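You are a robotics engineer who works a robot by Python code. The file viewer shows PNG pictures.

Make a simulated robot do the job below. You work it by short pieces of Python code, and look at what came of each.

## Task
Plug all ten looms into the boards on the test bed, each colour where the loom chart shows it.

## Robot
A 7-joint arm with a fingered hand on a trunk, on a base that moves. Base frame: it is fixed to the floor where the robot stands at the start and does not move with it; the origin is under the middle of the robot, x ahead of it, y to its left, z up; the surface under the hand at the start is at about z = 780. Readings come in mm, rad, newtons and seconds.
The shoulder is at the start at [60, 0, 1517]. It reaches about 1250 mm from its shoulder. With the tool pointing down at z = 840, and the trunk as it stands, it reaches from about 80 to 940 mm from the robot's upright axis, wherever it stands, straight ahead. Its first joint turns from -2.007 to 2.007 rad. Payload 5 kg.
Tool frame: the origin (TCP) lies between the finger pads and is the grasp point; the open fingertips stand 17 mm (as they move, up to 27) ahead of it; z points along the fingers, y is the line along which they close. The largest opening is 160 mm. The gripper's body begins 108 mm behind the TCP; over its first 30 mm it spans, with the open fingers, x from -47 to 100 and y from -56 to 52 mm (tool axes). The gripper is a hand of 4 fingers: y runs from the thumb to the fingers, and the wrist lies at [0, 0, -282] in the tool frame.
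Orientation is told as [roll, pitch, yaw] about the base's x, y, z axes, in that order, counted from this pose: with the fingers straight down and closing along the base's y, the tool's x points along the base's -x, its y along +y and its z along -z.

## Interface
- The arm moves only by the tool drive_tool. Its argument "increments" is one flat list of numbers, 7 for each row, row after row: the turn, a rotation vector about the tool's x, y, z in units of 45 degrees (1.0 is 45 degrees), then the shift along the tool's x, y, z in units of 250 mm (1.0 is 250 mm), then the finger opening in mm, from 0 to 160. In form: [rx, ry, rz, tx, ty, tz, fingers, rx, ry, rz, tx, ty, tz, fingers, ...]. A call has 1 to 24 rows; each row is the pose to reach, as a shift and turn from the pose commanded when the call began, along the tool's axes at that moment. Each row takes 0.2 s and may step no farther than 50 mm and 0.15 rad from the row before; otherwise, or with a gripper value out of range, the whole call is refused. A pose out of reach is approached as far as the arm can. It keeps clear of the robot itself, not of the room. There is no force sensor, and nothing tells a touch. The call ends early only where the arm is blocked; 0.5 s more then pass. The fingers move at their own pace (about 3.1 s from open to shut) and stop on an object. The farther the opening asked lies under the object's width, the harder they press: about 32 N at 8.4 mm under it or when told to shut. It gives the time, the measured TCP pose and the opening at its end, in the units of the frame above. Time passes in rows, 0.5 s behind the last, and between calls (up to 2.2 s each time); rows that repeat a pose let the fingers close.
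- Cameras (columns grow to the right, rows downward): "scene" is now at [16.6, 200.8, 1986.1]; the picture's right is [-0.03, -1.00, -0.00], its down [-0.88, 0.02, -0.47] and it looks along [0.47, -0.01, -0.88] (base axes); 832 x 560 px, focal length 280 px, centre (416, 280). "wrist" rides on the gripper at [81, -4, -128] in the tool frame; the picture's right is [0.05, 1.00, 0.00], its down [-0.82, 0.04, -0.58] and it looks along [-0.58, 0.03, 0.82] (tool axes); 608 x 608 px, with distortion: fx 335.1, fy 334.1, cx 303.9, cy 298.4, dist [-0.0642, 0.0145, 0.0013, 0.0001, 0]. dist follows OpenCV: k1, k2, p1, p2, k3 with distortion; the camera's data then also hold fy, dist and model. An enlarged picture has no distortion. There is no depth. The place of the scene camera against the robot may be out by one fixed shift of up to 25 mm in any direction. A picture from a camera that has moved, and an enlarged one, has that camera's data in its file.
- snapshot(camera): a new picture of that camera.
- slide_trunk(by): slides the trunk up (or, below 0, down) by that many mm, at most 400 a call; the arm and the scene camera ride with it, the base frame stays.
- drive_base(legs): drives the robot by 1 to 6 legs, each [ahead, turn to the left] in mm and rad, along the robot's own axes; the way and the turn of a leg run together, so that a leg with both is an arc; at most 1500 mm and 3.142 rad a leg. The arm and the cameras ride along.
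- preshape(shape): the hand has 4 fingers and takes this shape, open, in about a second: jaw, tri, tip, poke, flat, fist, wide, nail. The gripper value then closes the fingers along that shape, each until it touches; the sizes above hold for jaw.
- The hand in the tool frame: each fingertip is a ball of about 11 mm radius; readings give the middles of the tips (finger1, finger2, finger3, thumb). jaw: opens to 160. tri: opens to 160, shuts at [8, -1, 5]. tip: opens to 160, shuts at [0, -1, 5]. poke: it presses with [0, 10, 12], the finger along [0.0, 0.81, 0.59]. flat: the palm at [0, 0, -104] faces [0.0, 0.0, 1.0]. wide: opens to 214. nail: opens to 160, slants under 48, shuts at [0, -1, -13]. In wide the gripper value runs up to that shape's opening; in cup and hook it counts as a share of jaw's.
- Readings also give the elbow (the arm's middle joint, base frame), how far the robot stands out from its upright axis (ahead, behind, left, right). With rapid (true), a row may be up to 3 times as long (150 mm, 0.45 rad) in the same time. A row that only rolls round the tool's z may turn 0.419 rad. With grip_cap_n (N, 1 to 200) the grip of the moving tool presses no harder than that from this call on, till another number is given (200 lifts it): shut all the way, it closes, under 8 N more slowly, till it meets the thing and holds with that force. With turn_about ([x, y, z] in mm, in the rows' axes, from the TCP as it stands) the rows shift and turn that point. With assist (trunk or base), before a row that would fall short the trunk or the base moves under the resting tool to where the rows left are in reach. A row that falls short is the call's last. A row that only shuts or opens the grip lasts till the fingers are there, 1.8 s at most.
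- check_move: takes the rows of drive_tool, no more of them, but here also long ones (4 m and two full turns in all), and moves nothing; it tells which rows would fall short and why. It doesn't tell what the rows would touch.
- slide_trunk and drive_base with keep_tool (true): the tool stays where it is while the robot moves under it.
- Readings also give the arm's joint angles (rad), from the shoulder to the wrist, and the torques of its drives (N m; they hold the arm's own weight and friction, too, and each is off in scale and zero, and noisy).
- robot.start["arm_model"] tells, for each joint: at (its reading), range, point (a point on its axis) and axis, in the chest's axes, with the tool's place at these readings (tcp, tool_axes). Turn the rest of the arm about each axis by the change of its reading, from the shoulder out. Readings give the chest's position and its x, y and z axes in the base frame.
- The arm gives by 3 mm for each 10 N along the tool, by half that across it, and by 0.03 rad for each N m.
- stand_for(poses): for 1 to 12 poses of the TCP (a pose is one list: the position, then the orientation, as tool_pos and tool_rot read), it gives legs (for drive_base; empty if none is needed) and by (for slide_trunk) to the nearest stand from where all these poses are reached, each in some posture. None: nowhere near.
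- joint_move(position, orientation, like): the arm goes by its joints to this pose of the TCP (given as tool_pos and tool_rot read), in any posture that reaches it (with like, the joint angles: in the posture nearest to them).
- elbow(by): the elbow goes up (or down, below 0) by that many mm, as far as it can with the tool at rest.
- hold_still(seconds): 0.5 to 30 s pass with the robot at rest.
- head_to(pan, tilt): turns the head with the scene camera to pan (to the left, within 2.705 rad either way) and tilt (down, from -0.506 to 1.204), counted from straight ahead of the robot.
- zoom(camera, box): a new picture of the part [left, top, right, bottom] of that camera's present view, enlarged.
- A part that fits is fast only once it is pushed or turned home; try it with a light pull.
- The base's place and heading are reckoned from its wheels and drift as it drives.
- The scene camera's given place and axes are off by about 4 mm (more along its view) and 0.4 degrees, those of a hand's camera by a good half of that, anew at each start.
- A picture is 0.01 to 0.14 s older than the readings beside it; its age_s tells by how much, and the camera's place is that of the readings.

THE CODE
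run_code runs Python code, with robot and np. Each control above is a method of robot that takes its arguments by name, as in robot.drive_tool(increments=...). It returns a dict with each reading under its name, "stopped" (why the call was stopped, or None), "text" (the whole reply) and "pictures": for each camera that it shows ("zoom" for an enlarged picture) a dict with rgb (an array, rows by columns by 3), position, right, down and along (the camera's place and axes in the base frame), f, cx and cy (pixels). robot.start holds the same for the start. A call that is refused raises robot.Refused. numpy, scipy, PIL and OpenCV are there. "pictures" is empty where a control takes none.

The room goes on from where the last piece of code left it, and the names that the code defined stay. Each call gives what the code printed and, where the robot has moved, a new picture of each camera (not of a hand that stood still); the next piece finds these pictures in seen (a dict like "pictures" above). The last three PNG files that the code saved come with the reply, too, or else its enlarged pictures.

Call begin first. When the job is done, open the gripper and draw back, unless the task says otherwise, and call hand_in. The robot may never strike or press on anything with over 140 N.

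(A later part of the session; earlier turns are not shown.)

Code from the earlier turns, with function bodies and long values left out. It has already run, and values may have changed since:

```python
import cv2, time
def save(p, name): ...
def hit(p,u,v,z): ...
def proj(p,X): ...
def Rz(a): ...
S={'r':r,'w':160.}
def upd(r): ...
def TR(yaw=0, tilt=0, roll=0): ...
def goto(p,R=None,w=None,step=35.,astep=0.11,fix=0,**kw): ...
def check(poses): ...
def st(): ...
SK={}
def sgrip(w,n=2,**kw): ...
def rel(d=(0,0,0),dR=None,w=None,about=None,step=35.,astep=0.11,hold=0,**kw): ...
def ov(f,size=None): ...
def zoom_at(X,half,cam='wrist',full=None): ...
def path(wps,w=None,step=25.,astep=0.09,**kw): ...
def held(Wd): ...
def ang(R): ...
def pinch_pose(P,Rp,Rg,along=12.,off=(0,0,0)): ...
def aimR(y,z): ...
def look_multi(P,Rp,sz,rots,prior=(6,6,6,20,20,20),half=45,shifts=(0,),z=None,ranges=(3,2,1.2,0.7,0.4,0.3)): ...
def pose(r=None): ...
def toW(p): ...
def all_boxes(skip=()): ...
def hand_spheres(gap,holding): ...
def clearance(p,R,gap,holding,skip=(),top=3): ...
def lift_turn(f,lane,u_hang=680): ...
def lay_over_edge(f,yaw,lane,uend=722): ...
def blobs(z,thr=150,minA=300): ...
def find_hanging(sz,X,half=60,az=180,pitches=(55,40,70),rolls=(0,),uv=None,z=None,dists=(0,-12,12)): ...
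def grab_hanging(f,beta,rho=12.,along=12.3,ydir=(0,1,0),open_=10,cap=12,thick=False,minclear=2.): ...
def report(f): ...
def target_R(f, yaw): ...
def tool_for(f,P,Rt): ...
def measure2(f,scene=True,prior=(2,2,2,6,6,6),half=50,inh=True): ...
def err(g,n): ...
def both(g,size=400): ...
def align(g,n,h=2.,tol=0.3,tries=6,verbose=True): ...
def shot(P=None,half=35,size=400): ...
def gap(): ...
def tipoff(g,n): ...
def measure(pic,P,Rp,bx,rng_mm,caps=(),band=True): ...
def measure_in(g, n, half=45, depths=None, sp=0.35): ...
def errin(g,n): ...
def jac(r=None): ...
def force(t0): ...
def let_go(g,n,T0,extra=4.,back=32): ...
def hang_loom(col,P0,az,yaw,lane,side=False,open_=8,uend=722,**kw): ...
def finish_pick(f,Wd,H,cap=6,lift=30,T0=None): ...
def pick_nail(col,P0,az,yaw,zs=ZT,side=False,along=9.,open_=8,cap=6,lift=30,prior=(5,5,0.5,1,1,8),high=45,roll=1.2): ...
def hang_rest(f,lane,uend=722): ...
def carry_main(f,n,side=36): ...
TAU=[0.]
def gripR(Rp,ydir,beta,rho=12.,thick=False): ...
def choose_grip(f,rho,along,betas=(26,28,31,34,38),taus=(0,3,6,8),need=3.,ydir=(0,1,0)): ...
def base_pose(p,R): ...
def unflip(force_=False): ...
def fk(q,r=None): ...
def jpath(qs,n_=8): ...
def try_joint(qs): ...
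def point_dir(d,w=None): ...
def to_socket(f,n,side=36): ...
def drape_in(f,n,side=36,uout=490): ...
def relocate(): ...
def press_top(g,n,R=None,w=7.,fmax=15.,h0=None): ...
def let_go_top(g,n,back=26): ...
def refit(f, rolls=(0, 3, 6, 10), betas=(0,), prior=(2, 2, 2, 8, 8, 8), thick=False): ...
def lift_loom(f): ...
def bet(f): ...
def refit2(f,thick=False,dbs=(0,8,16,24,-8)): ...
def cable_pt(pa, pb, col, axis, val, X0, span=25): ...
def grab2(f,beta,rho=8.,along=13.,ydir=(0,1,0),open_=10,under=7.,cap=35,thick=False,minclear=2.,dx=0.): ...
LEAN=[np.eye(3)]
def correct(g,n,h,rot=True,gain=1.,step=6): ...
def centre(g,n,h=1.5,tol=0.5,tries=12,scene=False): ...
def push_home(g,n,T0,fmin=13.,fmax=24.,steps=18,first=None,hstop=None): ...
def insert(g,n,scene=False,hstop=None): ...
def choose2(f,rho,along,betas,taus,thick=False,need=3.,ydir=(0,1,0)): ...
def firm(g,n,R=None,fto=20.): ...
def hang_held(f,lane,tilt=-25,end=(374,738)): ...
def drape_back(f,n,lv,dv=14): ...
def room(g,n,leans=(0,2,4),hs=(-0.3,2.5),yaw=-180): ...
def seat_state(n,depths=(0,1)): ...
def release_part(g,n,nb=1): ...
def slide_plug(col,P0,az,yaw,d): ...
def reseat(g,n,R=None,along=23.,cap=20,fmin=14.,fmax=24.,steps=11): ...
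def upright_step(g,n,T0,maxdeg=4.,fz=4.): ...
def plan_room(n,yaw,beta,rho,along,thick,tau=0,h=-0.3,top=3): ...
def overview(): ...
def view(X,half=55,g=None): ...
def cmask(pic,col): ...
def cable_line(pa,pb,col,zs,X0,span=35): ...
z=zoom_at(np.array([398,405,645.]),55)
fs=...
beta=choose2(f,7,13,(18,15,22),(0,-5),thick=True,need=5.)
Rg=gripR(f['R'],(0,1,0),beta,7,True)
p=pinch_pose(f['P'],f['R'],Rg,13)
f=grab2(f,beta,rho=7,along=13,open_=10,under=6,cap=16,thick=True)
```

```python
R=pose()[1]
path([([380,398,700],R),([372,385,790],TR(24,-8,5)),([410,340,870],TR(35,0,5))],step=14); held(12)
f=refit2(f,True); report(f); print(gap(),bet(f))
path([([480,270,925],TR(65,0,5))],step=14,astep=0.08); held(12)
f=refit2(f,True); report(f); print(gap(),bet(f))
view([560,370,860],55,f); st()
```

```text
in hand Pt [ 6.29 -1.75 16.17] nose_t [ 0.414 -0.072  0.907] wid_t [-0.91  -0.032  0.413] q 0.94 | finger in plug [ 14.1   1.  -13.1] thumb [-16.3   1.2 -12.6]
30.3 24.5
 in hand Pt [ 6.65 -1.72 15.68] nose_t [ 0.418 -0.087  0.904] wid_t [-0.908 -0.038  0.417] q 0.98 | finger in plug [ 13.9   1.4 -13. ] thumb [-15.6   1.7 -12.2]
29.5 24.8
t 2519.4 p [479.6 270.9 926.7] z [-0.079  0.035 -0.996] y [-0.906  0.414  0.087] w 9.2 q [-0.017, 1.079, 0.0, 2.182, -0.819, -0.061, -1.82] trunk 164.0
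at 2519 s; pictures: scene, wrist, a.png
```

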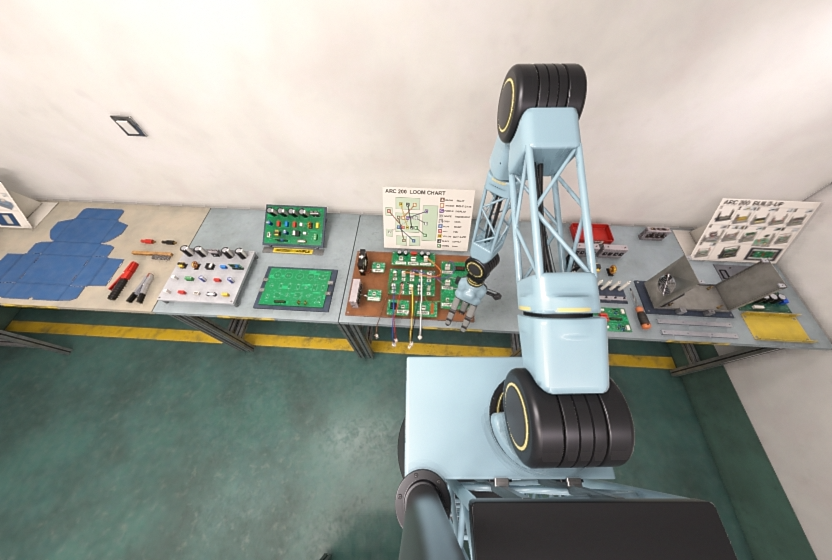

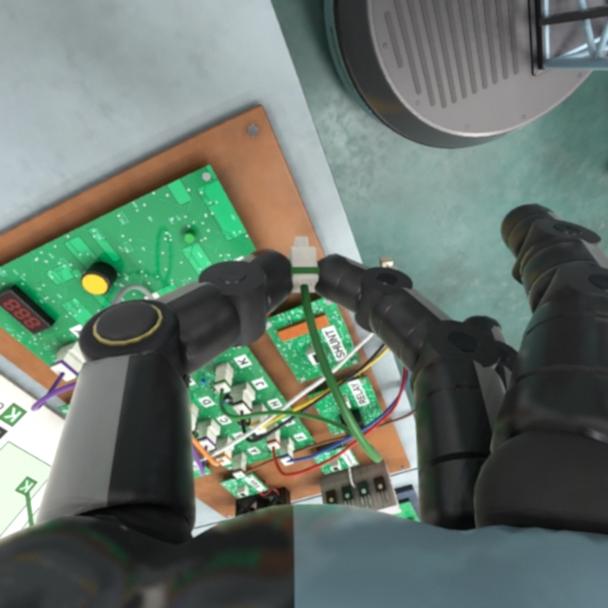

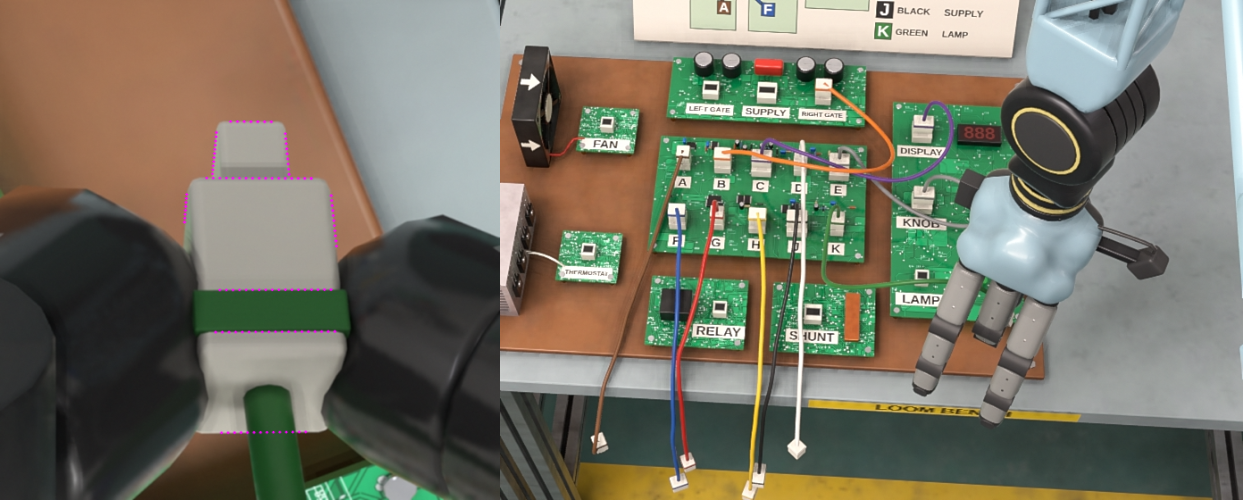

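```python
sgrip(0,3,grip_cap_n=27); f=refit2(f,True); report(f); print(gap(),bet(f))
n='LAMP'; X=SK[n]; Rt,Rp=target_R(f,90); LEAN[0]=np.eye(3); room(f,n,leans=(0,),hs=(-0.3,),yaw=90)
print(check([(tool_for(f,X+[-30,-20,90],Rt),Rt),(tool_for(f,X+[0,0,40],Rt),Rt),(tool_for(f,X+[0,0,-8],Rt),Rt)])[:100])
goto(tool_for(f,X+[-30,-20,85],Rt),Rt,step=12,astep=0.06); goto(tool_for(f,X+[0,0,40],Rt),Rt,step=10,fix=1); held(11)
g=measure2(f,False); print(err(g,n),bet(g)); report(g)
view([560,370,860],50,g); st()
```

```text
in hand Pt [ 6.59 -1.52 15.12] nose_t [ 0.42  -0.109  0.901] wid_t [-0.908 -0.052  0.417] q 0.99 | finger in plug [ 13.5   1.3 -12.8] thumb [-14.3   2.  -11.4]
27.8 25.0
0 -0.3 [(10.7, 'rightb', 'thumb'), (21.9, 'bed', 'outer+30'), (26.2, 'pKNOB', 'thumb2')]
every row is in reach
fingertips at the last pose, as now bent (base frame): [[515.0, 212.0, 815.0],
tip off [-0.18 -0.56 30.78] lean(u,v) -0.2 -0.2 yaw -0.2 q 0.99 loc (180, np.float64(0.06)) 24.7
 in hand Pt [ 6.74 -1.41 14.89] nose_t [ 0.416 -0.11   0.903] wid_t [-0.909 -0.052  0.413] q 0.99 | finger in plug [ 13.4   1.6 -12.6] thumb [-14.4   2.3 -11.3]
t 2526.6 p [562.4 327.8 868.4] z [-0.125  0.411 -0.903] y [-0.992 -0.052  0.113] w 9.5 q [0.679, 1.463, 0.66, 1.859, -1.061, 0.377, -2.512] trunk 164.0
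at 2527 s; pictures: scene, wrist, a.png
```

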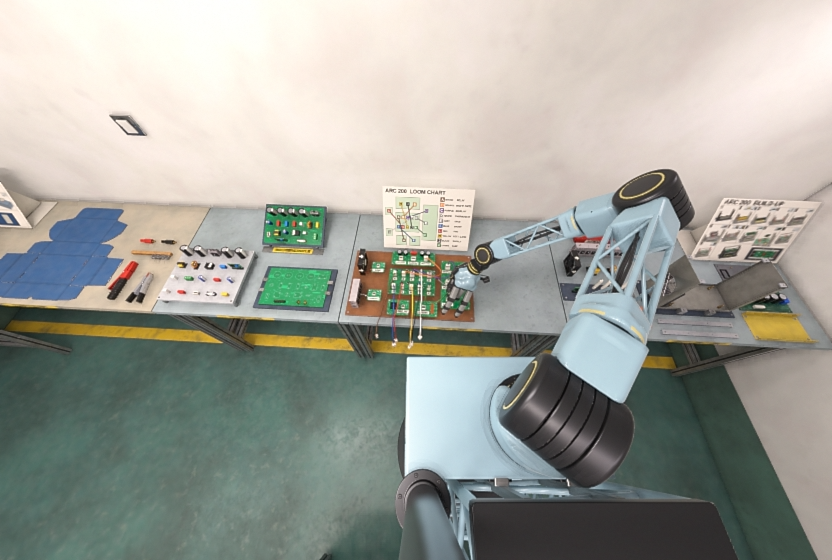

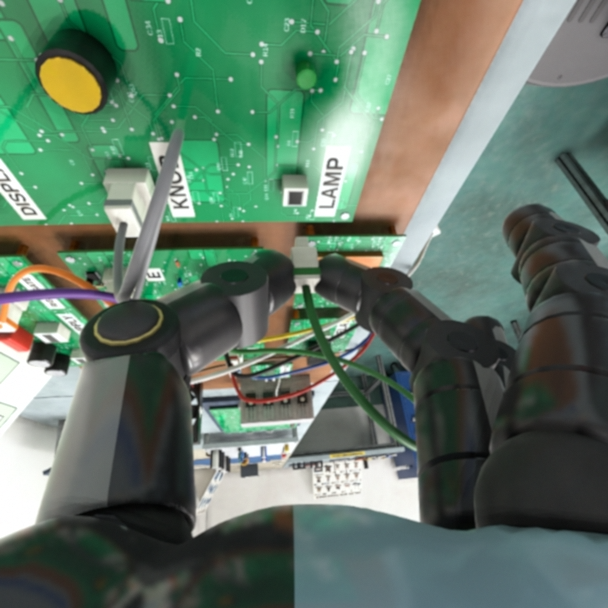

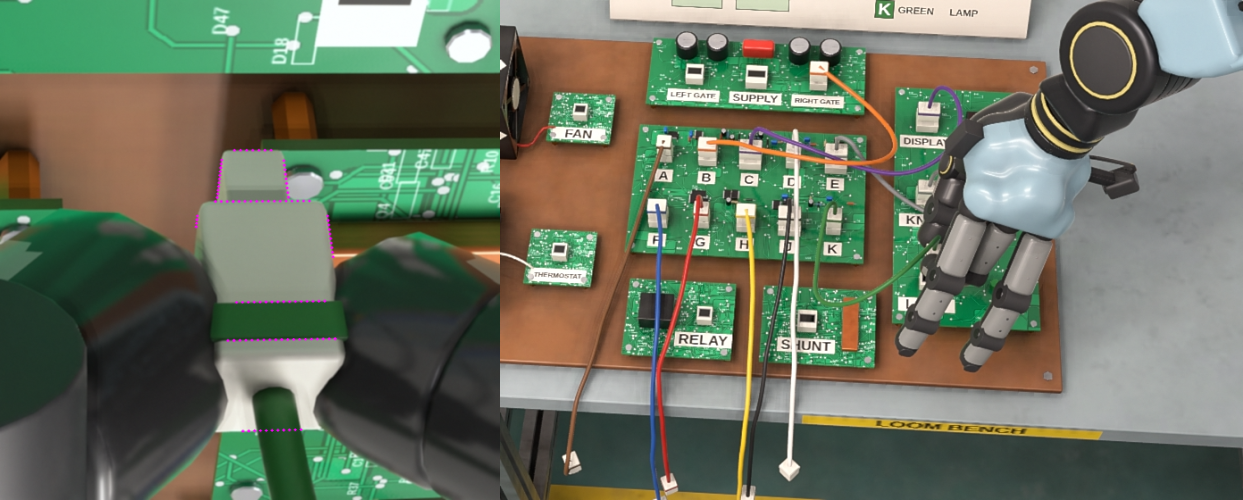

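```python
g,ok=insert(g,n); print(ok); save(ov(g,600),'a.png')
```

```text
tip off [-0.36  0.15  1.68] lean(u,v) 0.1 -0.1 yaw -0.0 q 0.97 loc (213, np.float64(0.06))
   h 7.47 lean 0.0 -0.8 q 0.99 Pt [ 6.6 -1.4 15.1] gap 27.8 F [ 0.5 -0.1  0.4] (18.5, 'rightb', 'thumb')
   h 5.81 lean -0.3 -1.1 q 0.98 Pt [ 6.6 -1.1 15. ] gap 27.8 F [-0.5 -0.2  3.5] (16.6, 'rightb', 'thumb')
   h 4.87 lean -0.4 -0.5 q 1.00 Pt [ 6.3 -1.  15.2] gap 27.8 F [-0.9  0.5  5.3] (15.7, 'rightb', 'thumb')
   h 3.78 lean -0.1 0.1 q 1.00 Pt [ 6.1 -1.1 15.1] gap 27.8 F [-0.1  0.5 10.1] (14.5, 'rightb', 'thumb')
   h 0.54 lean 0.1 1.8 q 1.00 Pt [ 5.8 -1.2 15. ] gap 27.8 F [0.3 0.6 8.5] (11.1, 'rightb', 'thumb')
   h -0.33 lean -0.1 0.6 q 1.00 Pt [ 6.  -1.  14.7] gap 27.8 F [-0.8  1.4 10.2] (10.0, 'rightb', 'thumb')
   h -0.44 lean 0.2 0.3 q 1.00 Pt [ 6.  -1.  14.2] gap 27.9 F [ 0.4 -0.4 17.9] (9.4, 'rightb', 'thumb')
True
at 2534 s; pictures: scene, wrist, a.png
```

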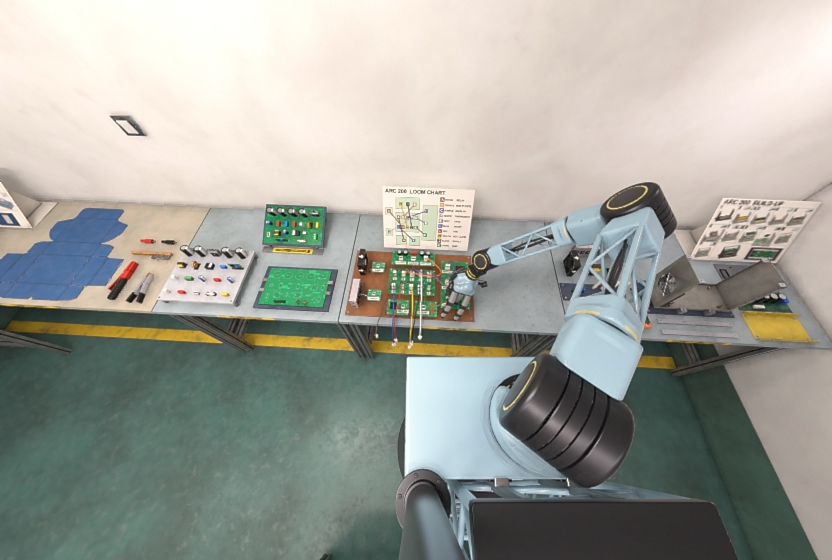

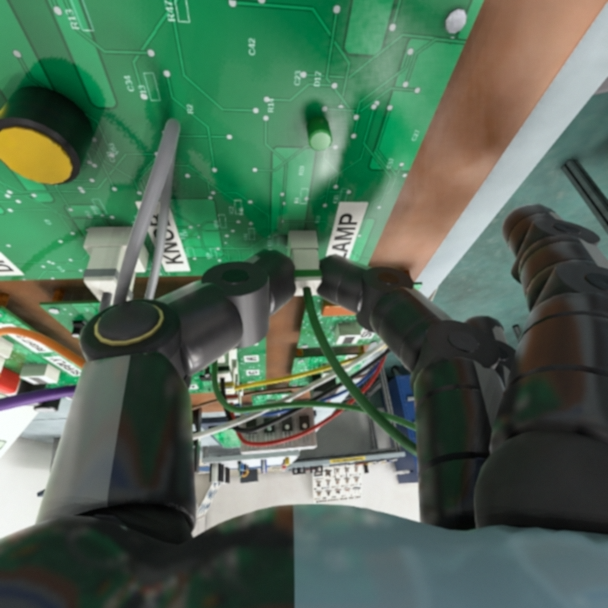

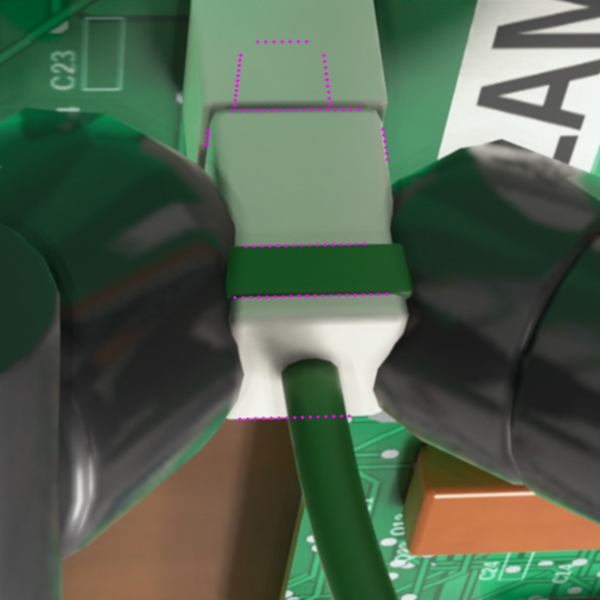

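```python
g=let_go(g,n,g['T0'])
R=pose()[1]; rel(-R[:,2]*60,step=12); rel([-20,-40,70],step=22)
goto([480,120,1000],TR(0,0),step=30)
zo=overview(); st()
```

```text
open gap 40.0 off-centre -0.2 h -0.45
   LAMP final: h -0.34 lean 0.3 0.8 q 0.90
t 2546.5 p [ 481.6  120.7 1000.4] z [ 0.006  0.002 -1.   ] y [-0.     1.     0.002] w 16.0 q [0.276, 0.904, -0.026, 2.29, -0.374, -0.061, -1.433] trunk 164.0
at 2547 s; pictures: scene, wrist, a.png
```

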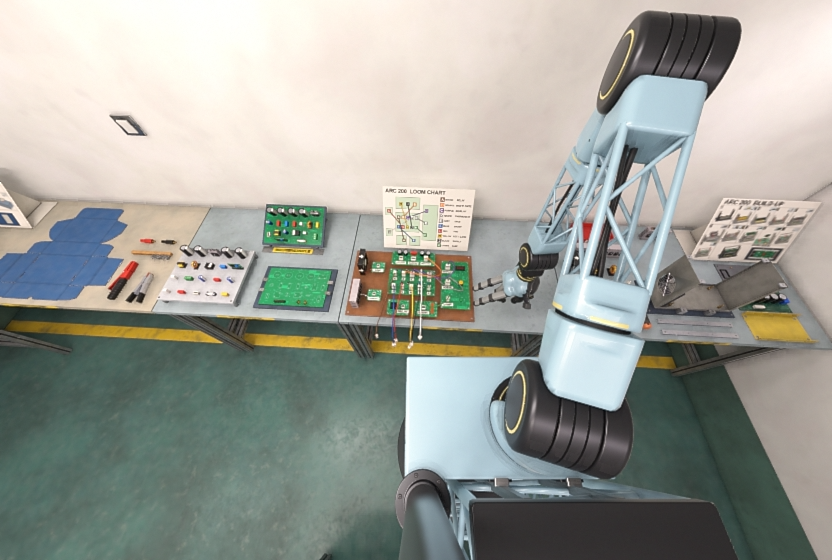

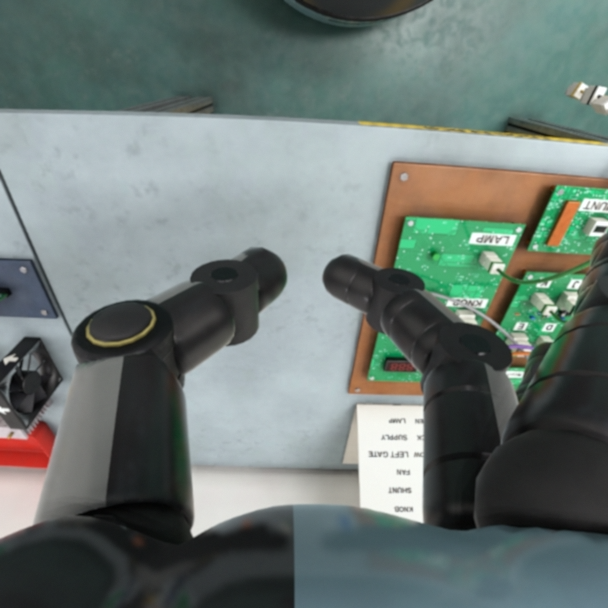

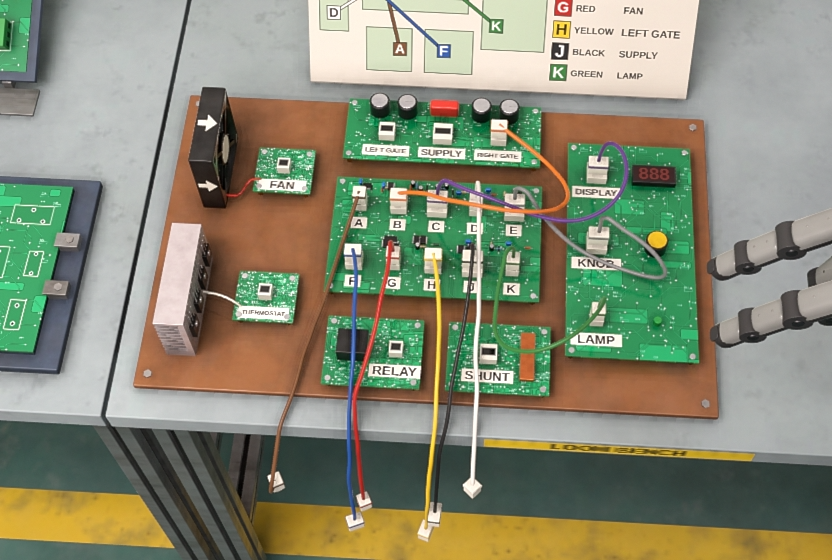

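```python
goto([380,330,960],TR(0,-8),w=30,step=30); upd(robot.elbow(by=300)); goto([355,438,860],TR(0,-10),step=25); goto([362,438,790],TR(0,-12),step=20)
z=zoom_at(np.array([400,438,700.]),55); save(z,'b.png'); bl=blobs(z); print([(b[0].round(0),b[1]) for b in bl]); st()
```

```text
[(array([570., 141.]), array([  522,     0,    86,   269, 14495], dtype=int32)), (array([324., 522.]), array([  249,   411,   151,   197, 21653], dtype=int32))]
t 2553.2 p [365.3 438.3 790. ] z [ 0.211  0.009 -0.977] y [0.001 1.    0.01 ] w 29.7 q [-0.552, 1.459, 0.063, 2.164, 0.281, -0.684, -1.196] trunk 164.0
at 2553 s; pictures: scene, wrist, b.png
```

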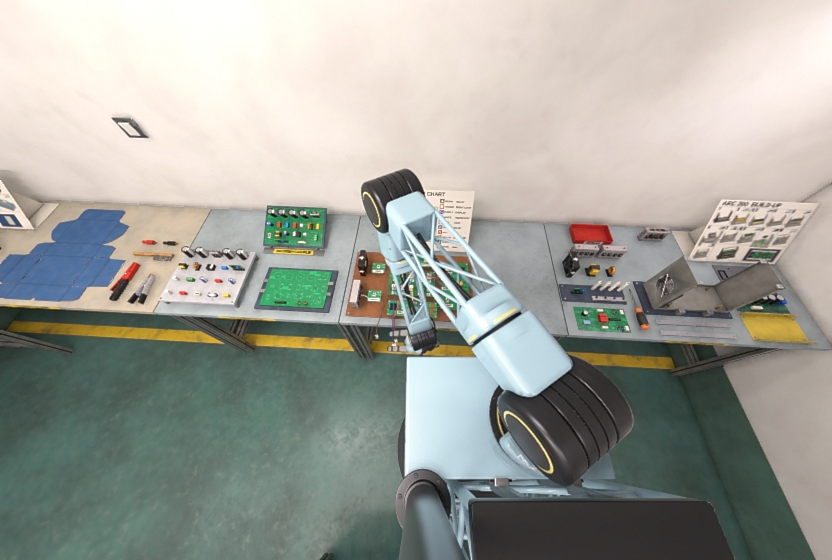

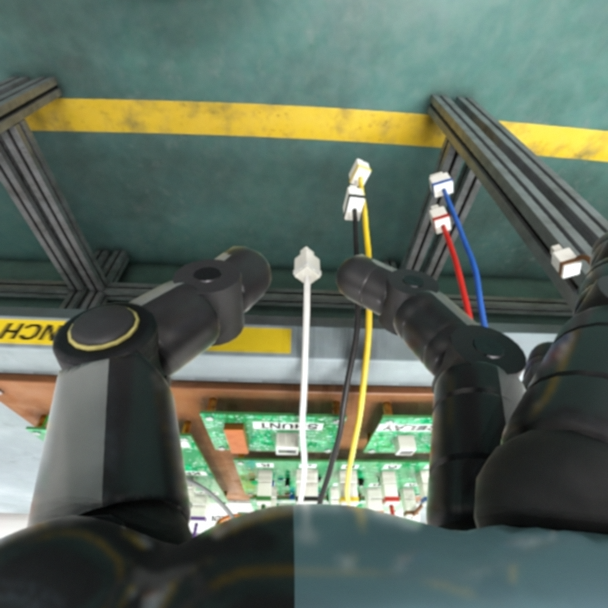

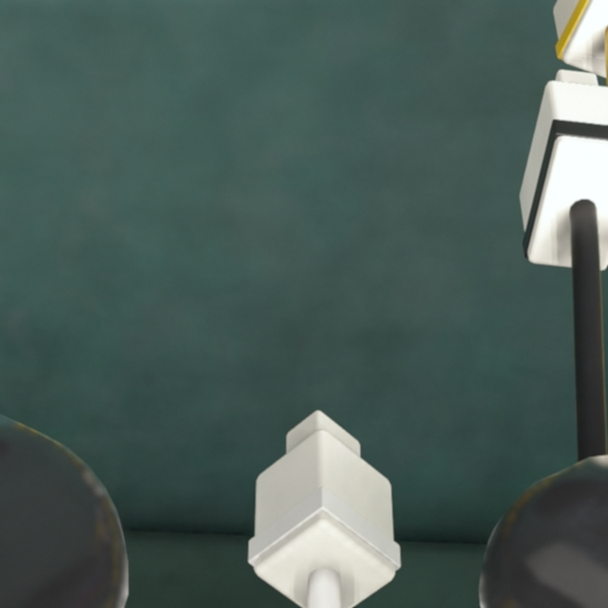

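```python
z=zoom_at(hit(z,324,500,725.),40)
fs=[find_hanging('s',[395,440,725.],z=z,pitches=(88,75,65),rolls=(ro,),dists=(0,-12,12)) for ro in (45,-45)]
f=max(fs,key=lambda h:h['q']); save(np.hstack([ov(h,500) for h in fs]),'a.png'); print(f['R'].round(2))
for beta in (15,22,28):
    for tau in (0,-10,-18,-25):
        TAU[0]=tau; Rg=gripR(f['R'],(0,1,0),beta,7,True); p=pinch_pose(f['P'],f['R'],Rg,13)
        print(beta,tau,Rg[:,1].round(2),clearance(p,Rg,46,False,top=1),clearance(p,Rg,29,True,top=1))
    print(plan_room('TH',-90,beta,6,13,True)[2:]); print(plan_room('TH',90,beta,6,13,True)[2:])
```

```text
hanging [408.3 441.6 722.5] nose [-0.02 -0.01 -1.  ] pitch 88.8 az -148.3 | wid [ 0.68  0.74 -0.02] 0.73
 hanging [406.4 441.4 724. ] nose [-0.08 -0.02 -1.  ] pitch 85.4 az -168.4 | wid [-0.75  0.66  0.05] 0.63
[[-0.74  0.68 -0.02]
 [ 0.68  0.74 -0.01]
 [ 0.01 -0.02 -1.  ]]
15 0 [-0.73  0.67  0.13] [(-16.6, 'bench', 'thumb2')] [(-13.7, 'bench', 'thumb2')]
15 -10 [-0.6   0.79  0.12] [(-8.4, 'bench', 'thumb2')] [(-5.8, 'bench', 'thumb2')]
15 -18 [-0.48  0.87  0.12] [(-0.0, 'bench', 'thumb2')] [(2.1, 'bench', 'thumb2')]
15 -25 [-0.38  0.92  0.12] [(7.6, 'bench', 'thumb2')] [(9.2, 'bench', 'thumb2')]
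([(11.7, 'thb', 'thumb'), (15.7, 'fan', 'outer+30'), (18.9, 'sink', 'outer+30')], [(2.7, 'fan', 'outer+30')])
([(11.7, 'thb', 'thumb'), (23.5, 'bed', 'thumb'), (26.5, 'sink', 'outer-30')], [(11.0, 'thb', 'thumb')])
22 0 [-0.73  0.67  0.13] [(-13.8, 'bench', 'thumb2')] [(-10.7, 'bench', 'thumb2')]
22 -10 [-0.6   0.79  0.12] [(-3.3, 'bench', 'thumb2')] [(-0.7, 'bench', 'thumb2')]
22 -18 [-0.48  0.87  0.12] [(5.6, 'bench', 'thumb2')] [(7.7, 'bench', 'thumb2')]
22 -25 [-0.38  0.92  0.12] [(13.6, 'bench', 'thumb2')] [(15.2, 'bench', 'thumb2')]
([(11.7, 'thb', 'thumb'), (14.1, 'sink', 'outer+30'), (15.0, 'fan', 'outer+30')], [(-1.5, 'fan', 'outer+30')])
([(11.7, 'thb', 'thumb'), (23.5, 'bed', 'thumb'), (28.7, 'sink', 'outer-30')], [(11.0, 'thb', 'thumb')])
28 0 [-0.73  0.67  0.13] [(-10.0, 'bench', 'thumb2')] [(-6.9, 'bench', 'thumb2')]
28 -10 [-0.6   0.79  0.12] [(1.1, 'bench', 'thumb2')] [(3.7, 'bench', 'thumb2')]
28 -18 [-0.48  0.87  0.12] [(10.4, 'bench', 'thumb2')] [(12.5, 'bench', 'thumb2')]
28 -25 [-0.38  0.92  0.12] [(17.0, 'bench', 'thumb2')] [(20.0, 'bench', 'thumb2')]
([(10.5, 'sink', 'outer+30'), (11.6, 'thb', 'thumb'), (14.3, 'fan', 'outer+30')], [(-4.5, 'fan', 'outer+30')])
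([(11.6, 'thb', 'thumb'), (21.0, 'bed', 'outer+30'), (29.8, 'sink', 'outer-30')], [(11.0, 'thb', 'thumb')])
at 2553 s; pictures: a.png
```

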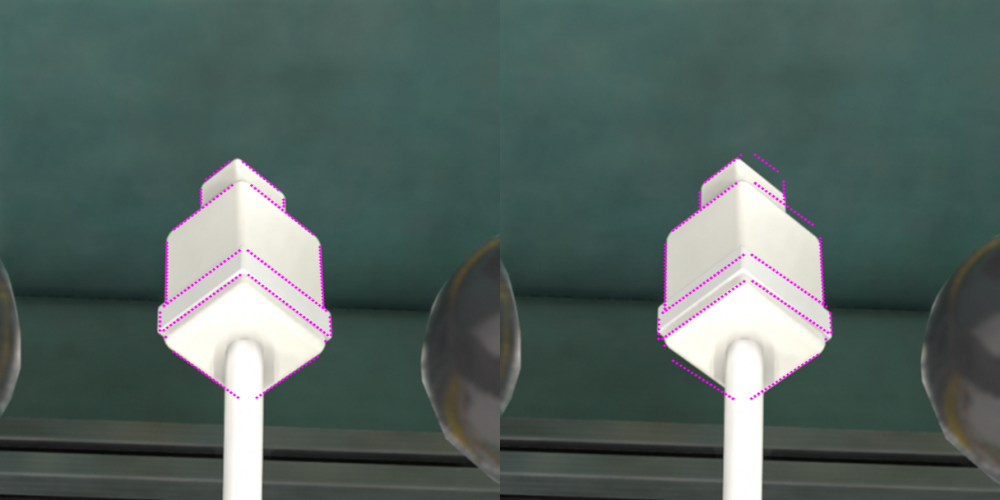

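```python
print(S['r']['fingertips'])
TAU[0]=-25
try:
    f=grab2(f,15,rho=7,along=13,open_=13,under=6,cap=16,thick=True)
finally: TAU[0]=0
save(both(f,500),'a.png'); st()
```

```text
[[29.9, 124.1, -15.5], [0.1, 25.4, 6.5], [-29.2, 124.2, -15.3], [-0.5, -27.4, 3.2]]
 clear [(7.5, 'bench', 'thumb2'), (29.8, 'beam', 'thumb2')]
 before Pt [ 3.34 -3.1  16.2 ] nose_t [ 0.254 -0.124  0.959] wid_t [-0.862  0.422  0.282] q 0.93
 in hand Pt [ 3.48 -1.45 16.13] nose_t [ 0.239 -0.081  0.968] wid_t [-0.971  0.014  0.241] q 0.93 | finger in plug [ 10.3   1.1 -11.7] thumb [-14.    0.2 -11.6]
 beta 13.9 gap 24.3 [[29.7, 97.0, 3.7], [0.2, 9.8, 4.7], [-30.8, 99.1, 2.9], [-0.6, -14.5, 3.1]]
t 2559.7 p [406.1 442.6 737.3] z [ 0.185  0.204 -0.961] y [-0.389  0.913  0.119] w 6.5 q [-0.431, 1.56, -0.002, 2.028, -0.143, -0.716, -1.347] trunk 156.0
at 2560 s; pictures: scene, wrist, a.png
```

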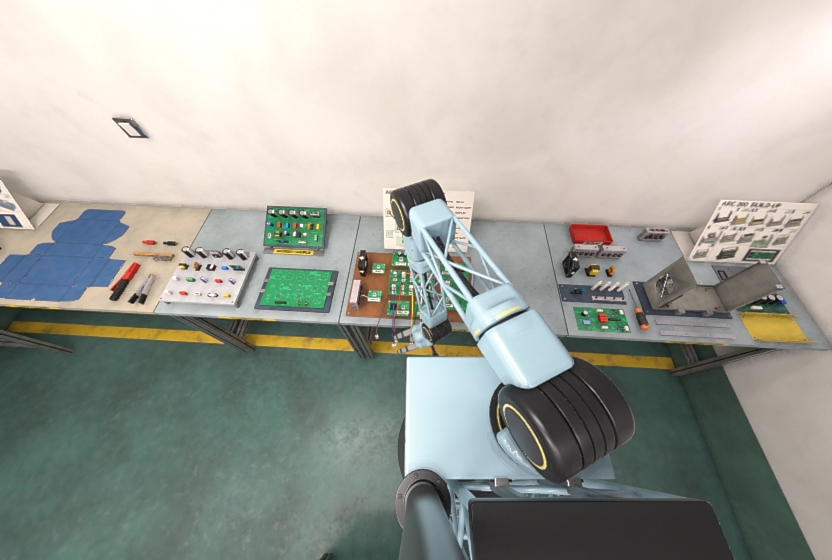

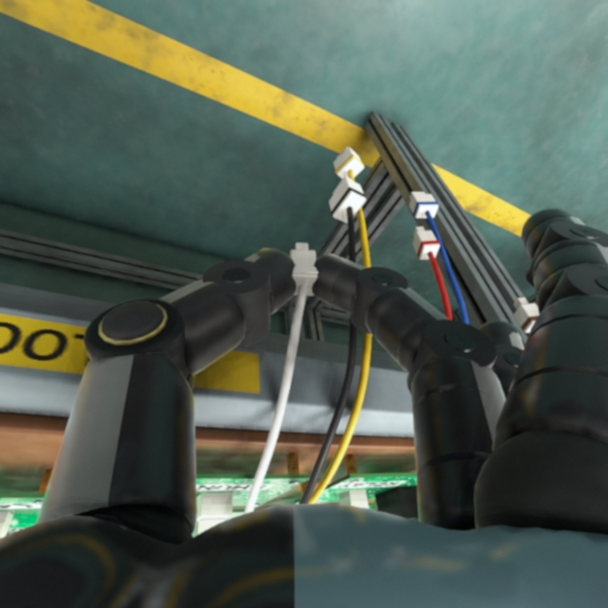

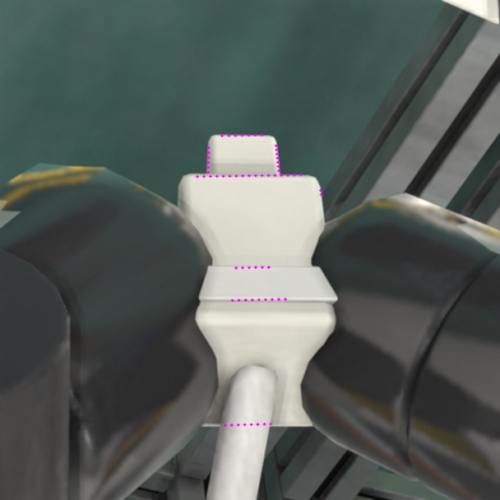

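```python
R=pose()[1]; n='TH'; X=SK[n]; Rt,Rp=target_R(f,-90); LEAN[0]=np.eye(3); room(f,n,leans=(0,),hs=(-0.3,),yaw=-90)
path([([394,438,770],R),([392,440,840],TR(15,-8,5)),([425,455,920],TR(5,-5,5)),([475,500,985],TR(-25,-5,5))],step=14); held(9)
f=refit2(f,True); report(f); print(gap(),bet(f))
path([([520,595,985],TR(-60,-10,5)),([562,650,945],Rt)],step=14,astep=0.08); held(9)
f=refit2(f,True); report(f); print(gap(),bet(f))
view([600,560,860],55,f); st()
```

```text
0 -0.3 [(11.0, 'thb', 'thumb'), (17.6, 'fan', 'outer+30'), (19.3, 'sink', 'outer+30')]
 in hand Pt [ 3.67 -2.89 15.68] nose_t [ 0.276 -0.202  0.94 ] wid_t [-0.961 -0.034  0.275] q 0.94 | finger in plug [ 12.5   0.3 -13.3] thumb [-14.    0.7  -9.7]
26.7 16.4
 in hand Pt [ 4.21 -2.69 14.74] nose_t [ 0.273 -0.169  0.947] wid_t [-0.962 -0.025  0.273] q 0.88 | finger in plug [ 12.9   1.2 -12.1] thumb [-13.8   1.4  -9.4]
26.7 16.1
t 2571.9 p [562.  649.5 944.4] z [ 0.073 -0.244 -0.967] y [ 0.997 -0.015  0.079] w 3.8 q [-1.232, 1.365, -0.716, 1.574, 0.876, 0.688, 0.269] trunk 156.0
at 2572 s; pictures: scene, wrist, a.png
```

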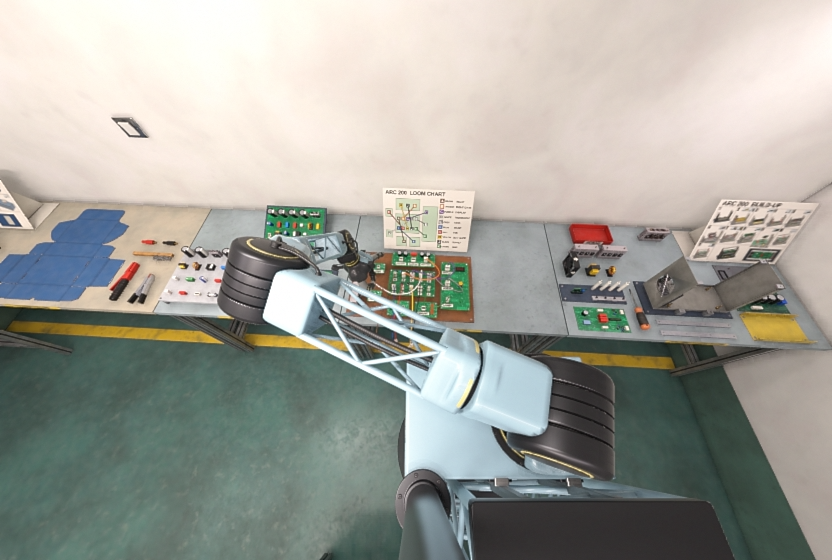

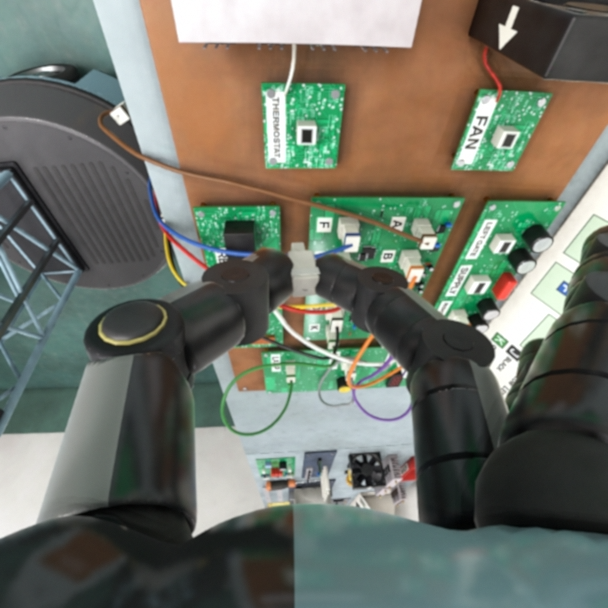

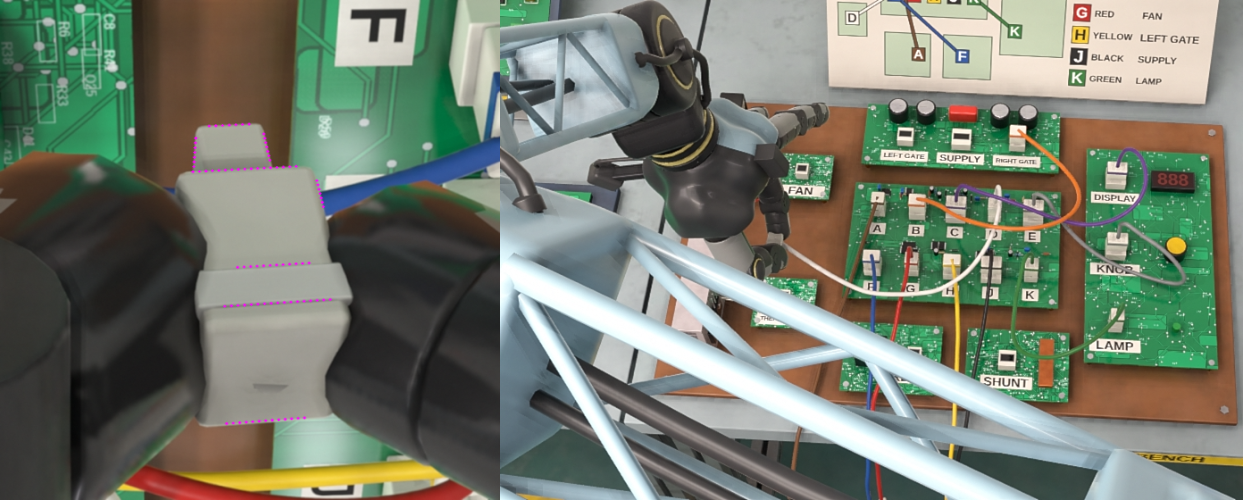

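```python
print(S['r']['fingertips'])
Rt,Rp=target_R(f,-90); room(f,n,leans=(0,),hs=(-0.3,),yaw=-90); print(clearance(tool_for(f,X,Rt),Rt,gap(),False,skip=('sTH',)))
goto(tool_for(f,X+[0,0,70],Rt),Rt,step=12,astep=0.06); goto(tool_for(f,X+[0,0,40],Rt),Rt,step=10,fix=1); held(9)
g=measure2(f,False); print(err(g,n),bet(g)); report(g); print(S['r']['fingertips'])
view([600,600,840],45,g); st()
```

```text
[[29.8, 121.5, -12.1], [0.5, 12.0, 6.5], [-29.6, 120.4, -11.9], [-0.1, -14.7, 4.0]]
0 -0.3 [(8.7, 'thb', 'thumb'), (15.5, 'sink', 'outer+30'), (15.8, 'fan', 'outer+30')]
[(2.0, 'fan', 'outer+30'), (9.0, 'thb', 'thumb'), (20.8, 'bed', 'thumb')]
tip off [-0.23 -0.12 30.88] lean(u,v) -0.3 -0.9 yaw -0.7 q 0.82 loc (109, np.float64(0.13)) 15.1
 in hand Pt [ 4.15 -2.67 14.69] nose_t [ 0.258 -0.17   0.951] wid_t [-0.966 -0.026  0.257] q 0.82 | finger in plug [ 12.9   1.3 -12. ] thumb [-13.8   1.5  -9.3]
[[29.8, 121.5, -12.1], [0.5, 12.0, 6.5], [-29.6, 120.4, -11.9], [-0.1, -14.7, 4.0]]
t 2575.9 p [571.1 658.1 868.1] z [ 0.163 -0.274 -0.948] y [0.986 0.02  0.164] w 3.8 q [-1.255, 1.531, -0.719, 1.447, 0.888, 0.614, 0.358] trunk 156.0
at 2576 s; pictures: scene, wrist, a.png
```

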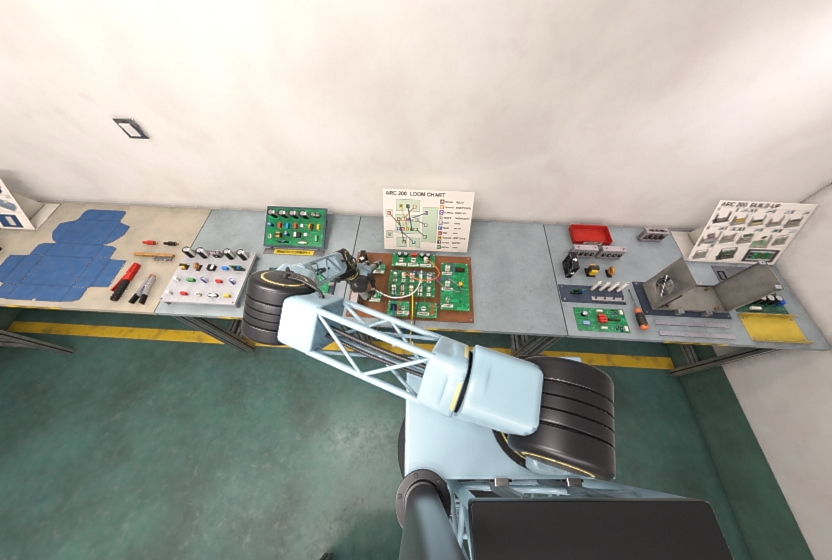

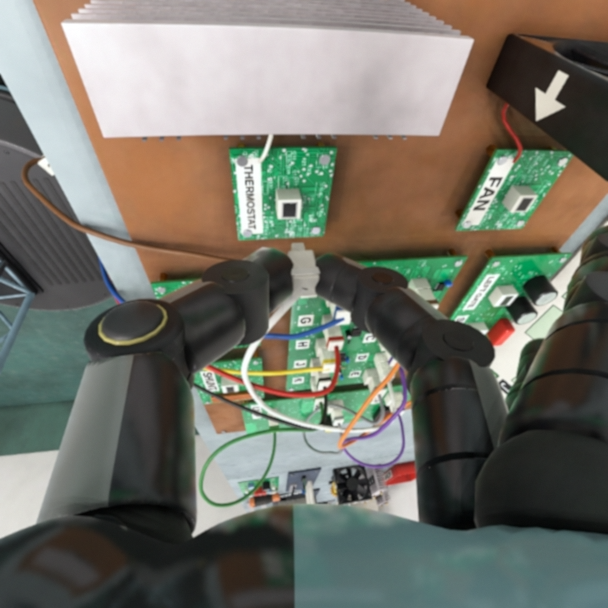

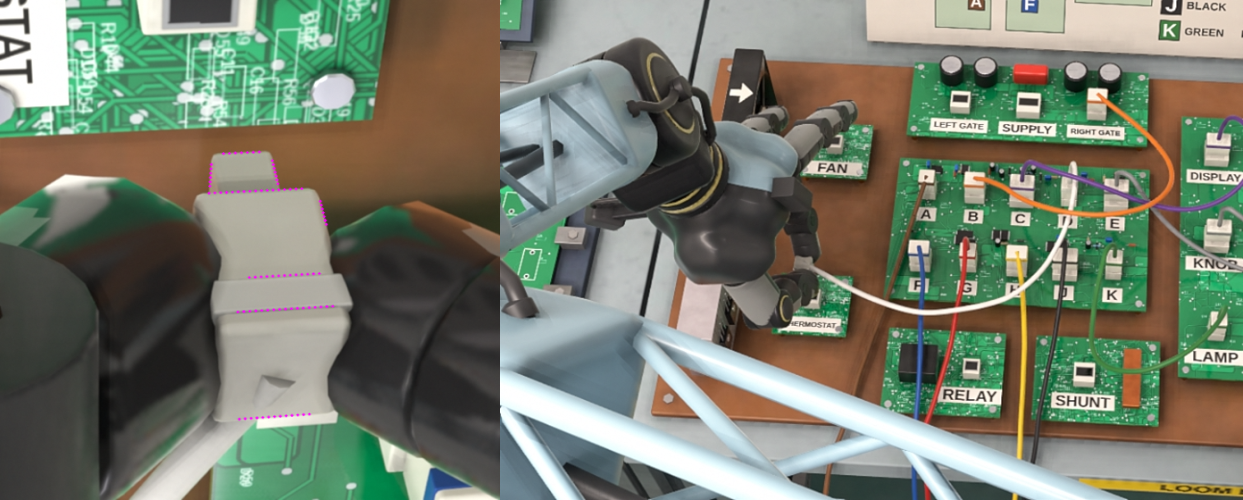

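```python
sgrip(0,3,grip_cap_n=22); print(S['r']['fingertips'],S['r']['grip_width'])
f=refit2(g,True); report(f); print(gap(),bet(f))
g=measure2(f,False); print(err(g,n),bet(g)); report(g)
save(ov(g,600),'a.png')
```

```text
[[30.3, 99.2, 3.0], [0.7, 10.6, 5.8], [-30.4, 97.2, 3.0], [-0.2, -12.5, 2.0]] 3.2
 in hand Pt [ 3.58 -2.36 14.5 ] nose_t [ 0.245 -0.147  0.958] wid_t [-0.969 -0.028  0.244] q 0.91 | finger in plug [ 11.5   1.  -11.1] thumb [-11.6   1.2  -9.5]
23.1 14.4
tip off [ 0.26 -0.75 31.23] lean(u,v) 0.9 -1.6 yaw -1.0 q 0.91 loc (94, np.float64(0.13)) 14.4
 in hand Pt [ 3.54 -2.32 14.52] nose_t [ 0.246 -0.148  0.958] wid_t [-0.969 -0.028  0.244] q 0.91 | finger in plug [ 11.4   0.9 -11.1] thumb [-11.7   1.1  -9.5]
at 2577 s; pictures: scene, wrist, a.png
```

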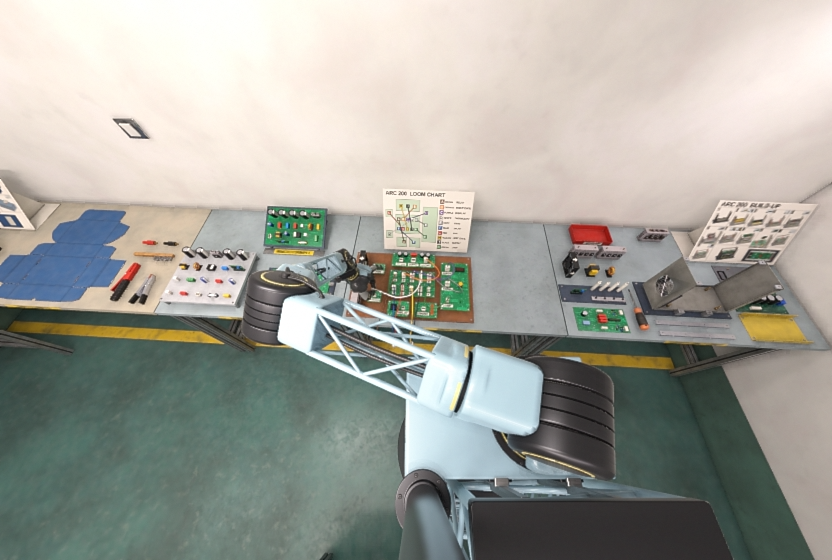

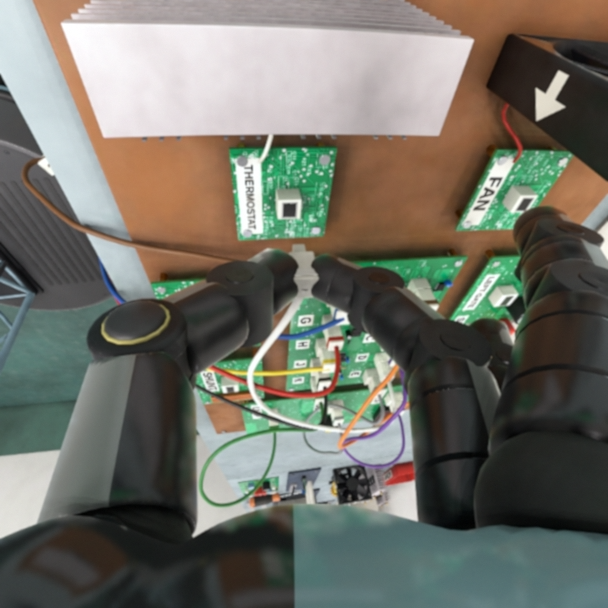

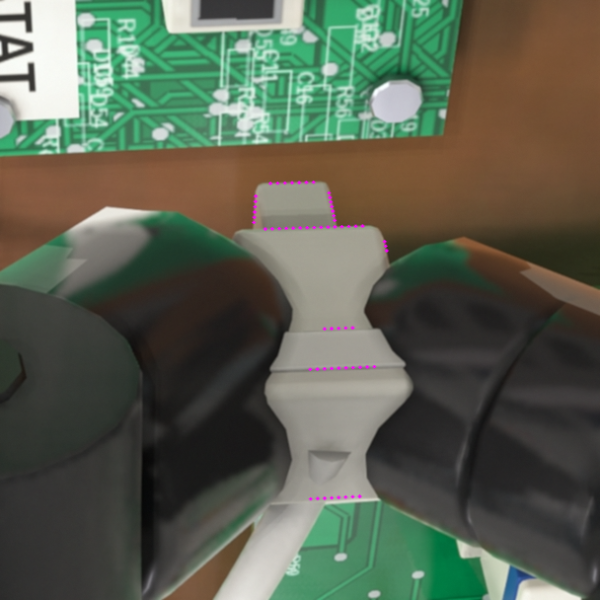

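```python
sgrip(0,3,grip_cap_n=18); g=measure2(g,False); print(gap(),err(g,n)); report(g)
g=centre(g,n,h=1.5); report(g)
im=ov(g,600).copy(); sc=600/g['pic']['rgb'].shape[0]
for sx in (-1,1):
    for sy in (-1,1):
        for hx,hy in ((3.1,4.03),):
            c=proj(g['pic'],SK[n]+[sx*hx,sy*hy,0])[0]*sc; cv2.circle(im,(int(c[0]),int(c[1])),2,(0,255,255),-1)
save(im,'a.png')
```

```text
23.1 tip off [ 0.28 -0.76 31.18] lean(u,v) 0.8 -1.6 yaw -1.0 q 0.91 loc (94, np.float64(0.13))
 in hand Pt [ 3.53 -2.3  14.63] nose_t [ 0.246 -0.15   0.958] wid_t [-0.969 -0.028  0.244] q 0.91 | finger in plug [ 11.4   0.9 -11.3] thumb [-11.8   1.1  -9.6]
   tip off [ 0.42 -0.25  0.86] lean(u,v) 0.8 -0.6 yaw 0.1 q 0.90 loc (25, np.float64(0.06))
 in hand Pt [ 3.8  -2.32 14.16] nose_t [ 0.244 -0.142  0.959] wid_t [-0.97  -0.028  0.243] q 0.90 | finger in plug [ 11.5   1.3 -10.8] thumb [-11.6   1.5  -9.3]
at 2582 s; pictures: scene, wrist, a.png
```

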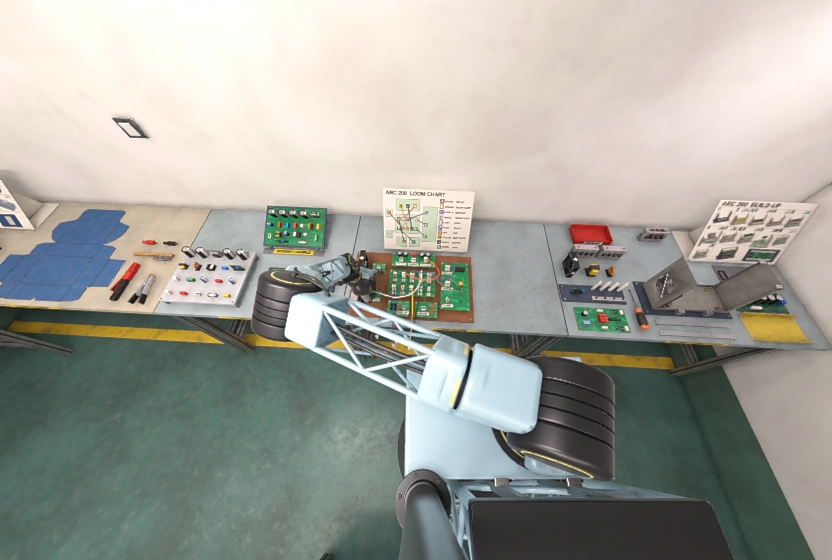

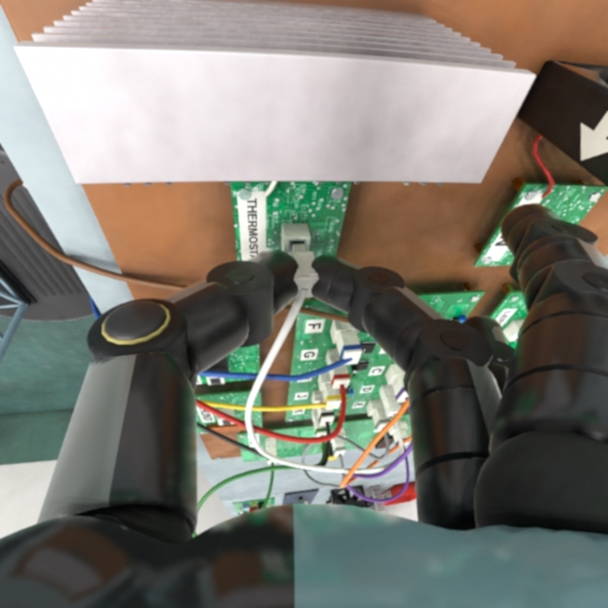

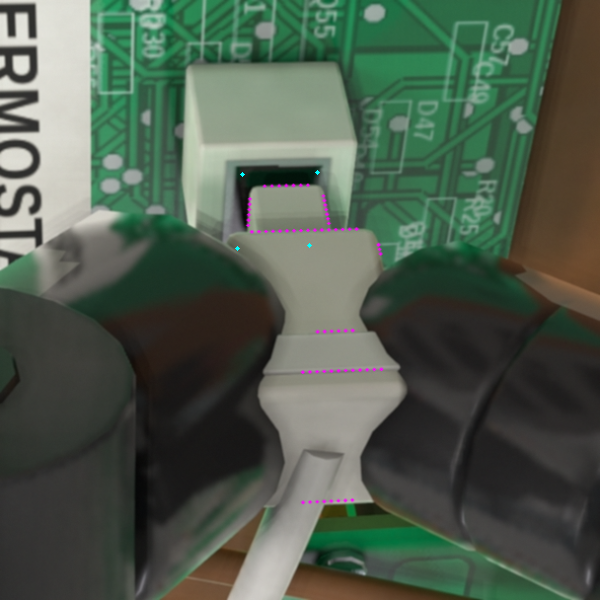

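```python
g,ok=insert(g,n); print(ok); save(ov(g,600),'a.png')
```

```text
tip off [ 0.42 -0.25  0.86] lean(u,v) 0.8 -0.6 yaw 0.1 q 0.90 loc (25, np.float64(0.06))
   h 7.45 lean 0.7 -1.2 q 0.84 Pt [ 3.6 -2.4 14.3] gap 23.1 F [-0.5 -0.4 -0.1] (15.1, 'fan', 'outer+30')
   h 6.24 lean 1.5 -0.6 q 0.85 Pt [ 4.1 -2.3 13.4] gap 23.1 F [-0.  -0.1  1.6] (14.3, 'thb', 'thumb')
   h 5.60 lean 1.4 0.6 q 0.82 Pt [ 4.1 -2.2 13.3] gap 23.1 F [-0.4  0.3  4.2] (13.6, 'thb', 'thumb')
   h 4.56 lean 2.2 1.3 q 0.78 Pt [ 4.1 -1.9 13.4] gap 23.1 F [1.  0.3 5.7] (12.6, 'thb', 'thumb')
   h 1.87 lean 0.8 1.3 q 0.77 Pt [ 4.2 -2.1 13.2] gap 23.1 F [-0.8  0.6  6.7] (9.8, 'thb', 'thumb')
   h 0.23 lean 1.1 -1.4 q 0.95 Pt [ 3.5 -2.  13.3] gap 23.1 F [-0.9 -0.8  5.4] (8.0, 'thb', 'thumb')
   h -0.01 lean 1.1 -1.4 q 0.92 Pt [ 3.5 -2.1 12.9] gap 23.1 F [-3.2  0.2  8.8] (7.4, 'thb', 'thumb')
   h -0.22 lean 1.0 -1.5 q 0.91 Pt [ 3.3 -2.  12.8] gap 23.1 F [-2.3 -1.6 12.7] (7.0, 'thb', 'thumb')
   h -0.38 lean 0.6 -1.6 q 0.91 Pt [ 3.4 -2.2 12. ] gap 23.1 F [-4.6 -1.3 15.6] (6.2, 'thb', 'thumb')
True
at 2587 s; pictures: scene, wrist, a.png
```

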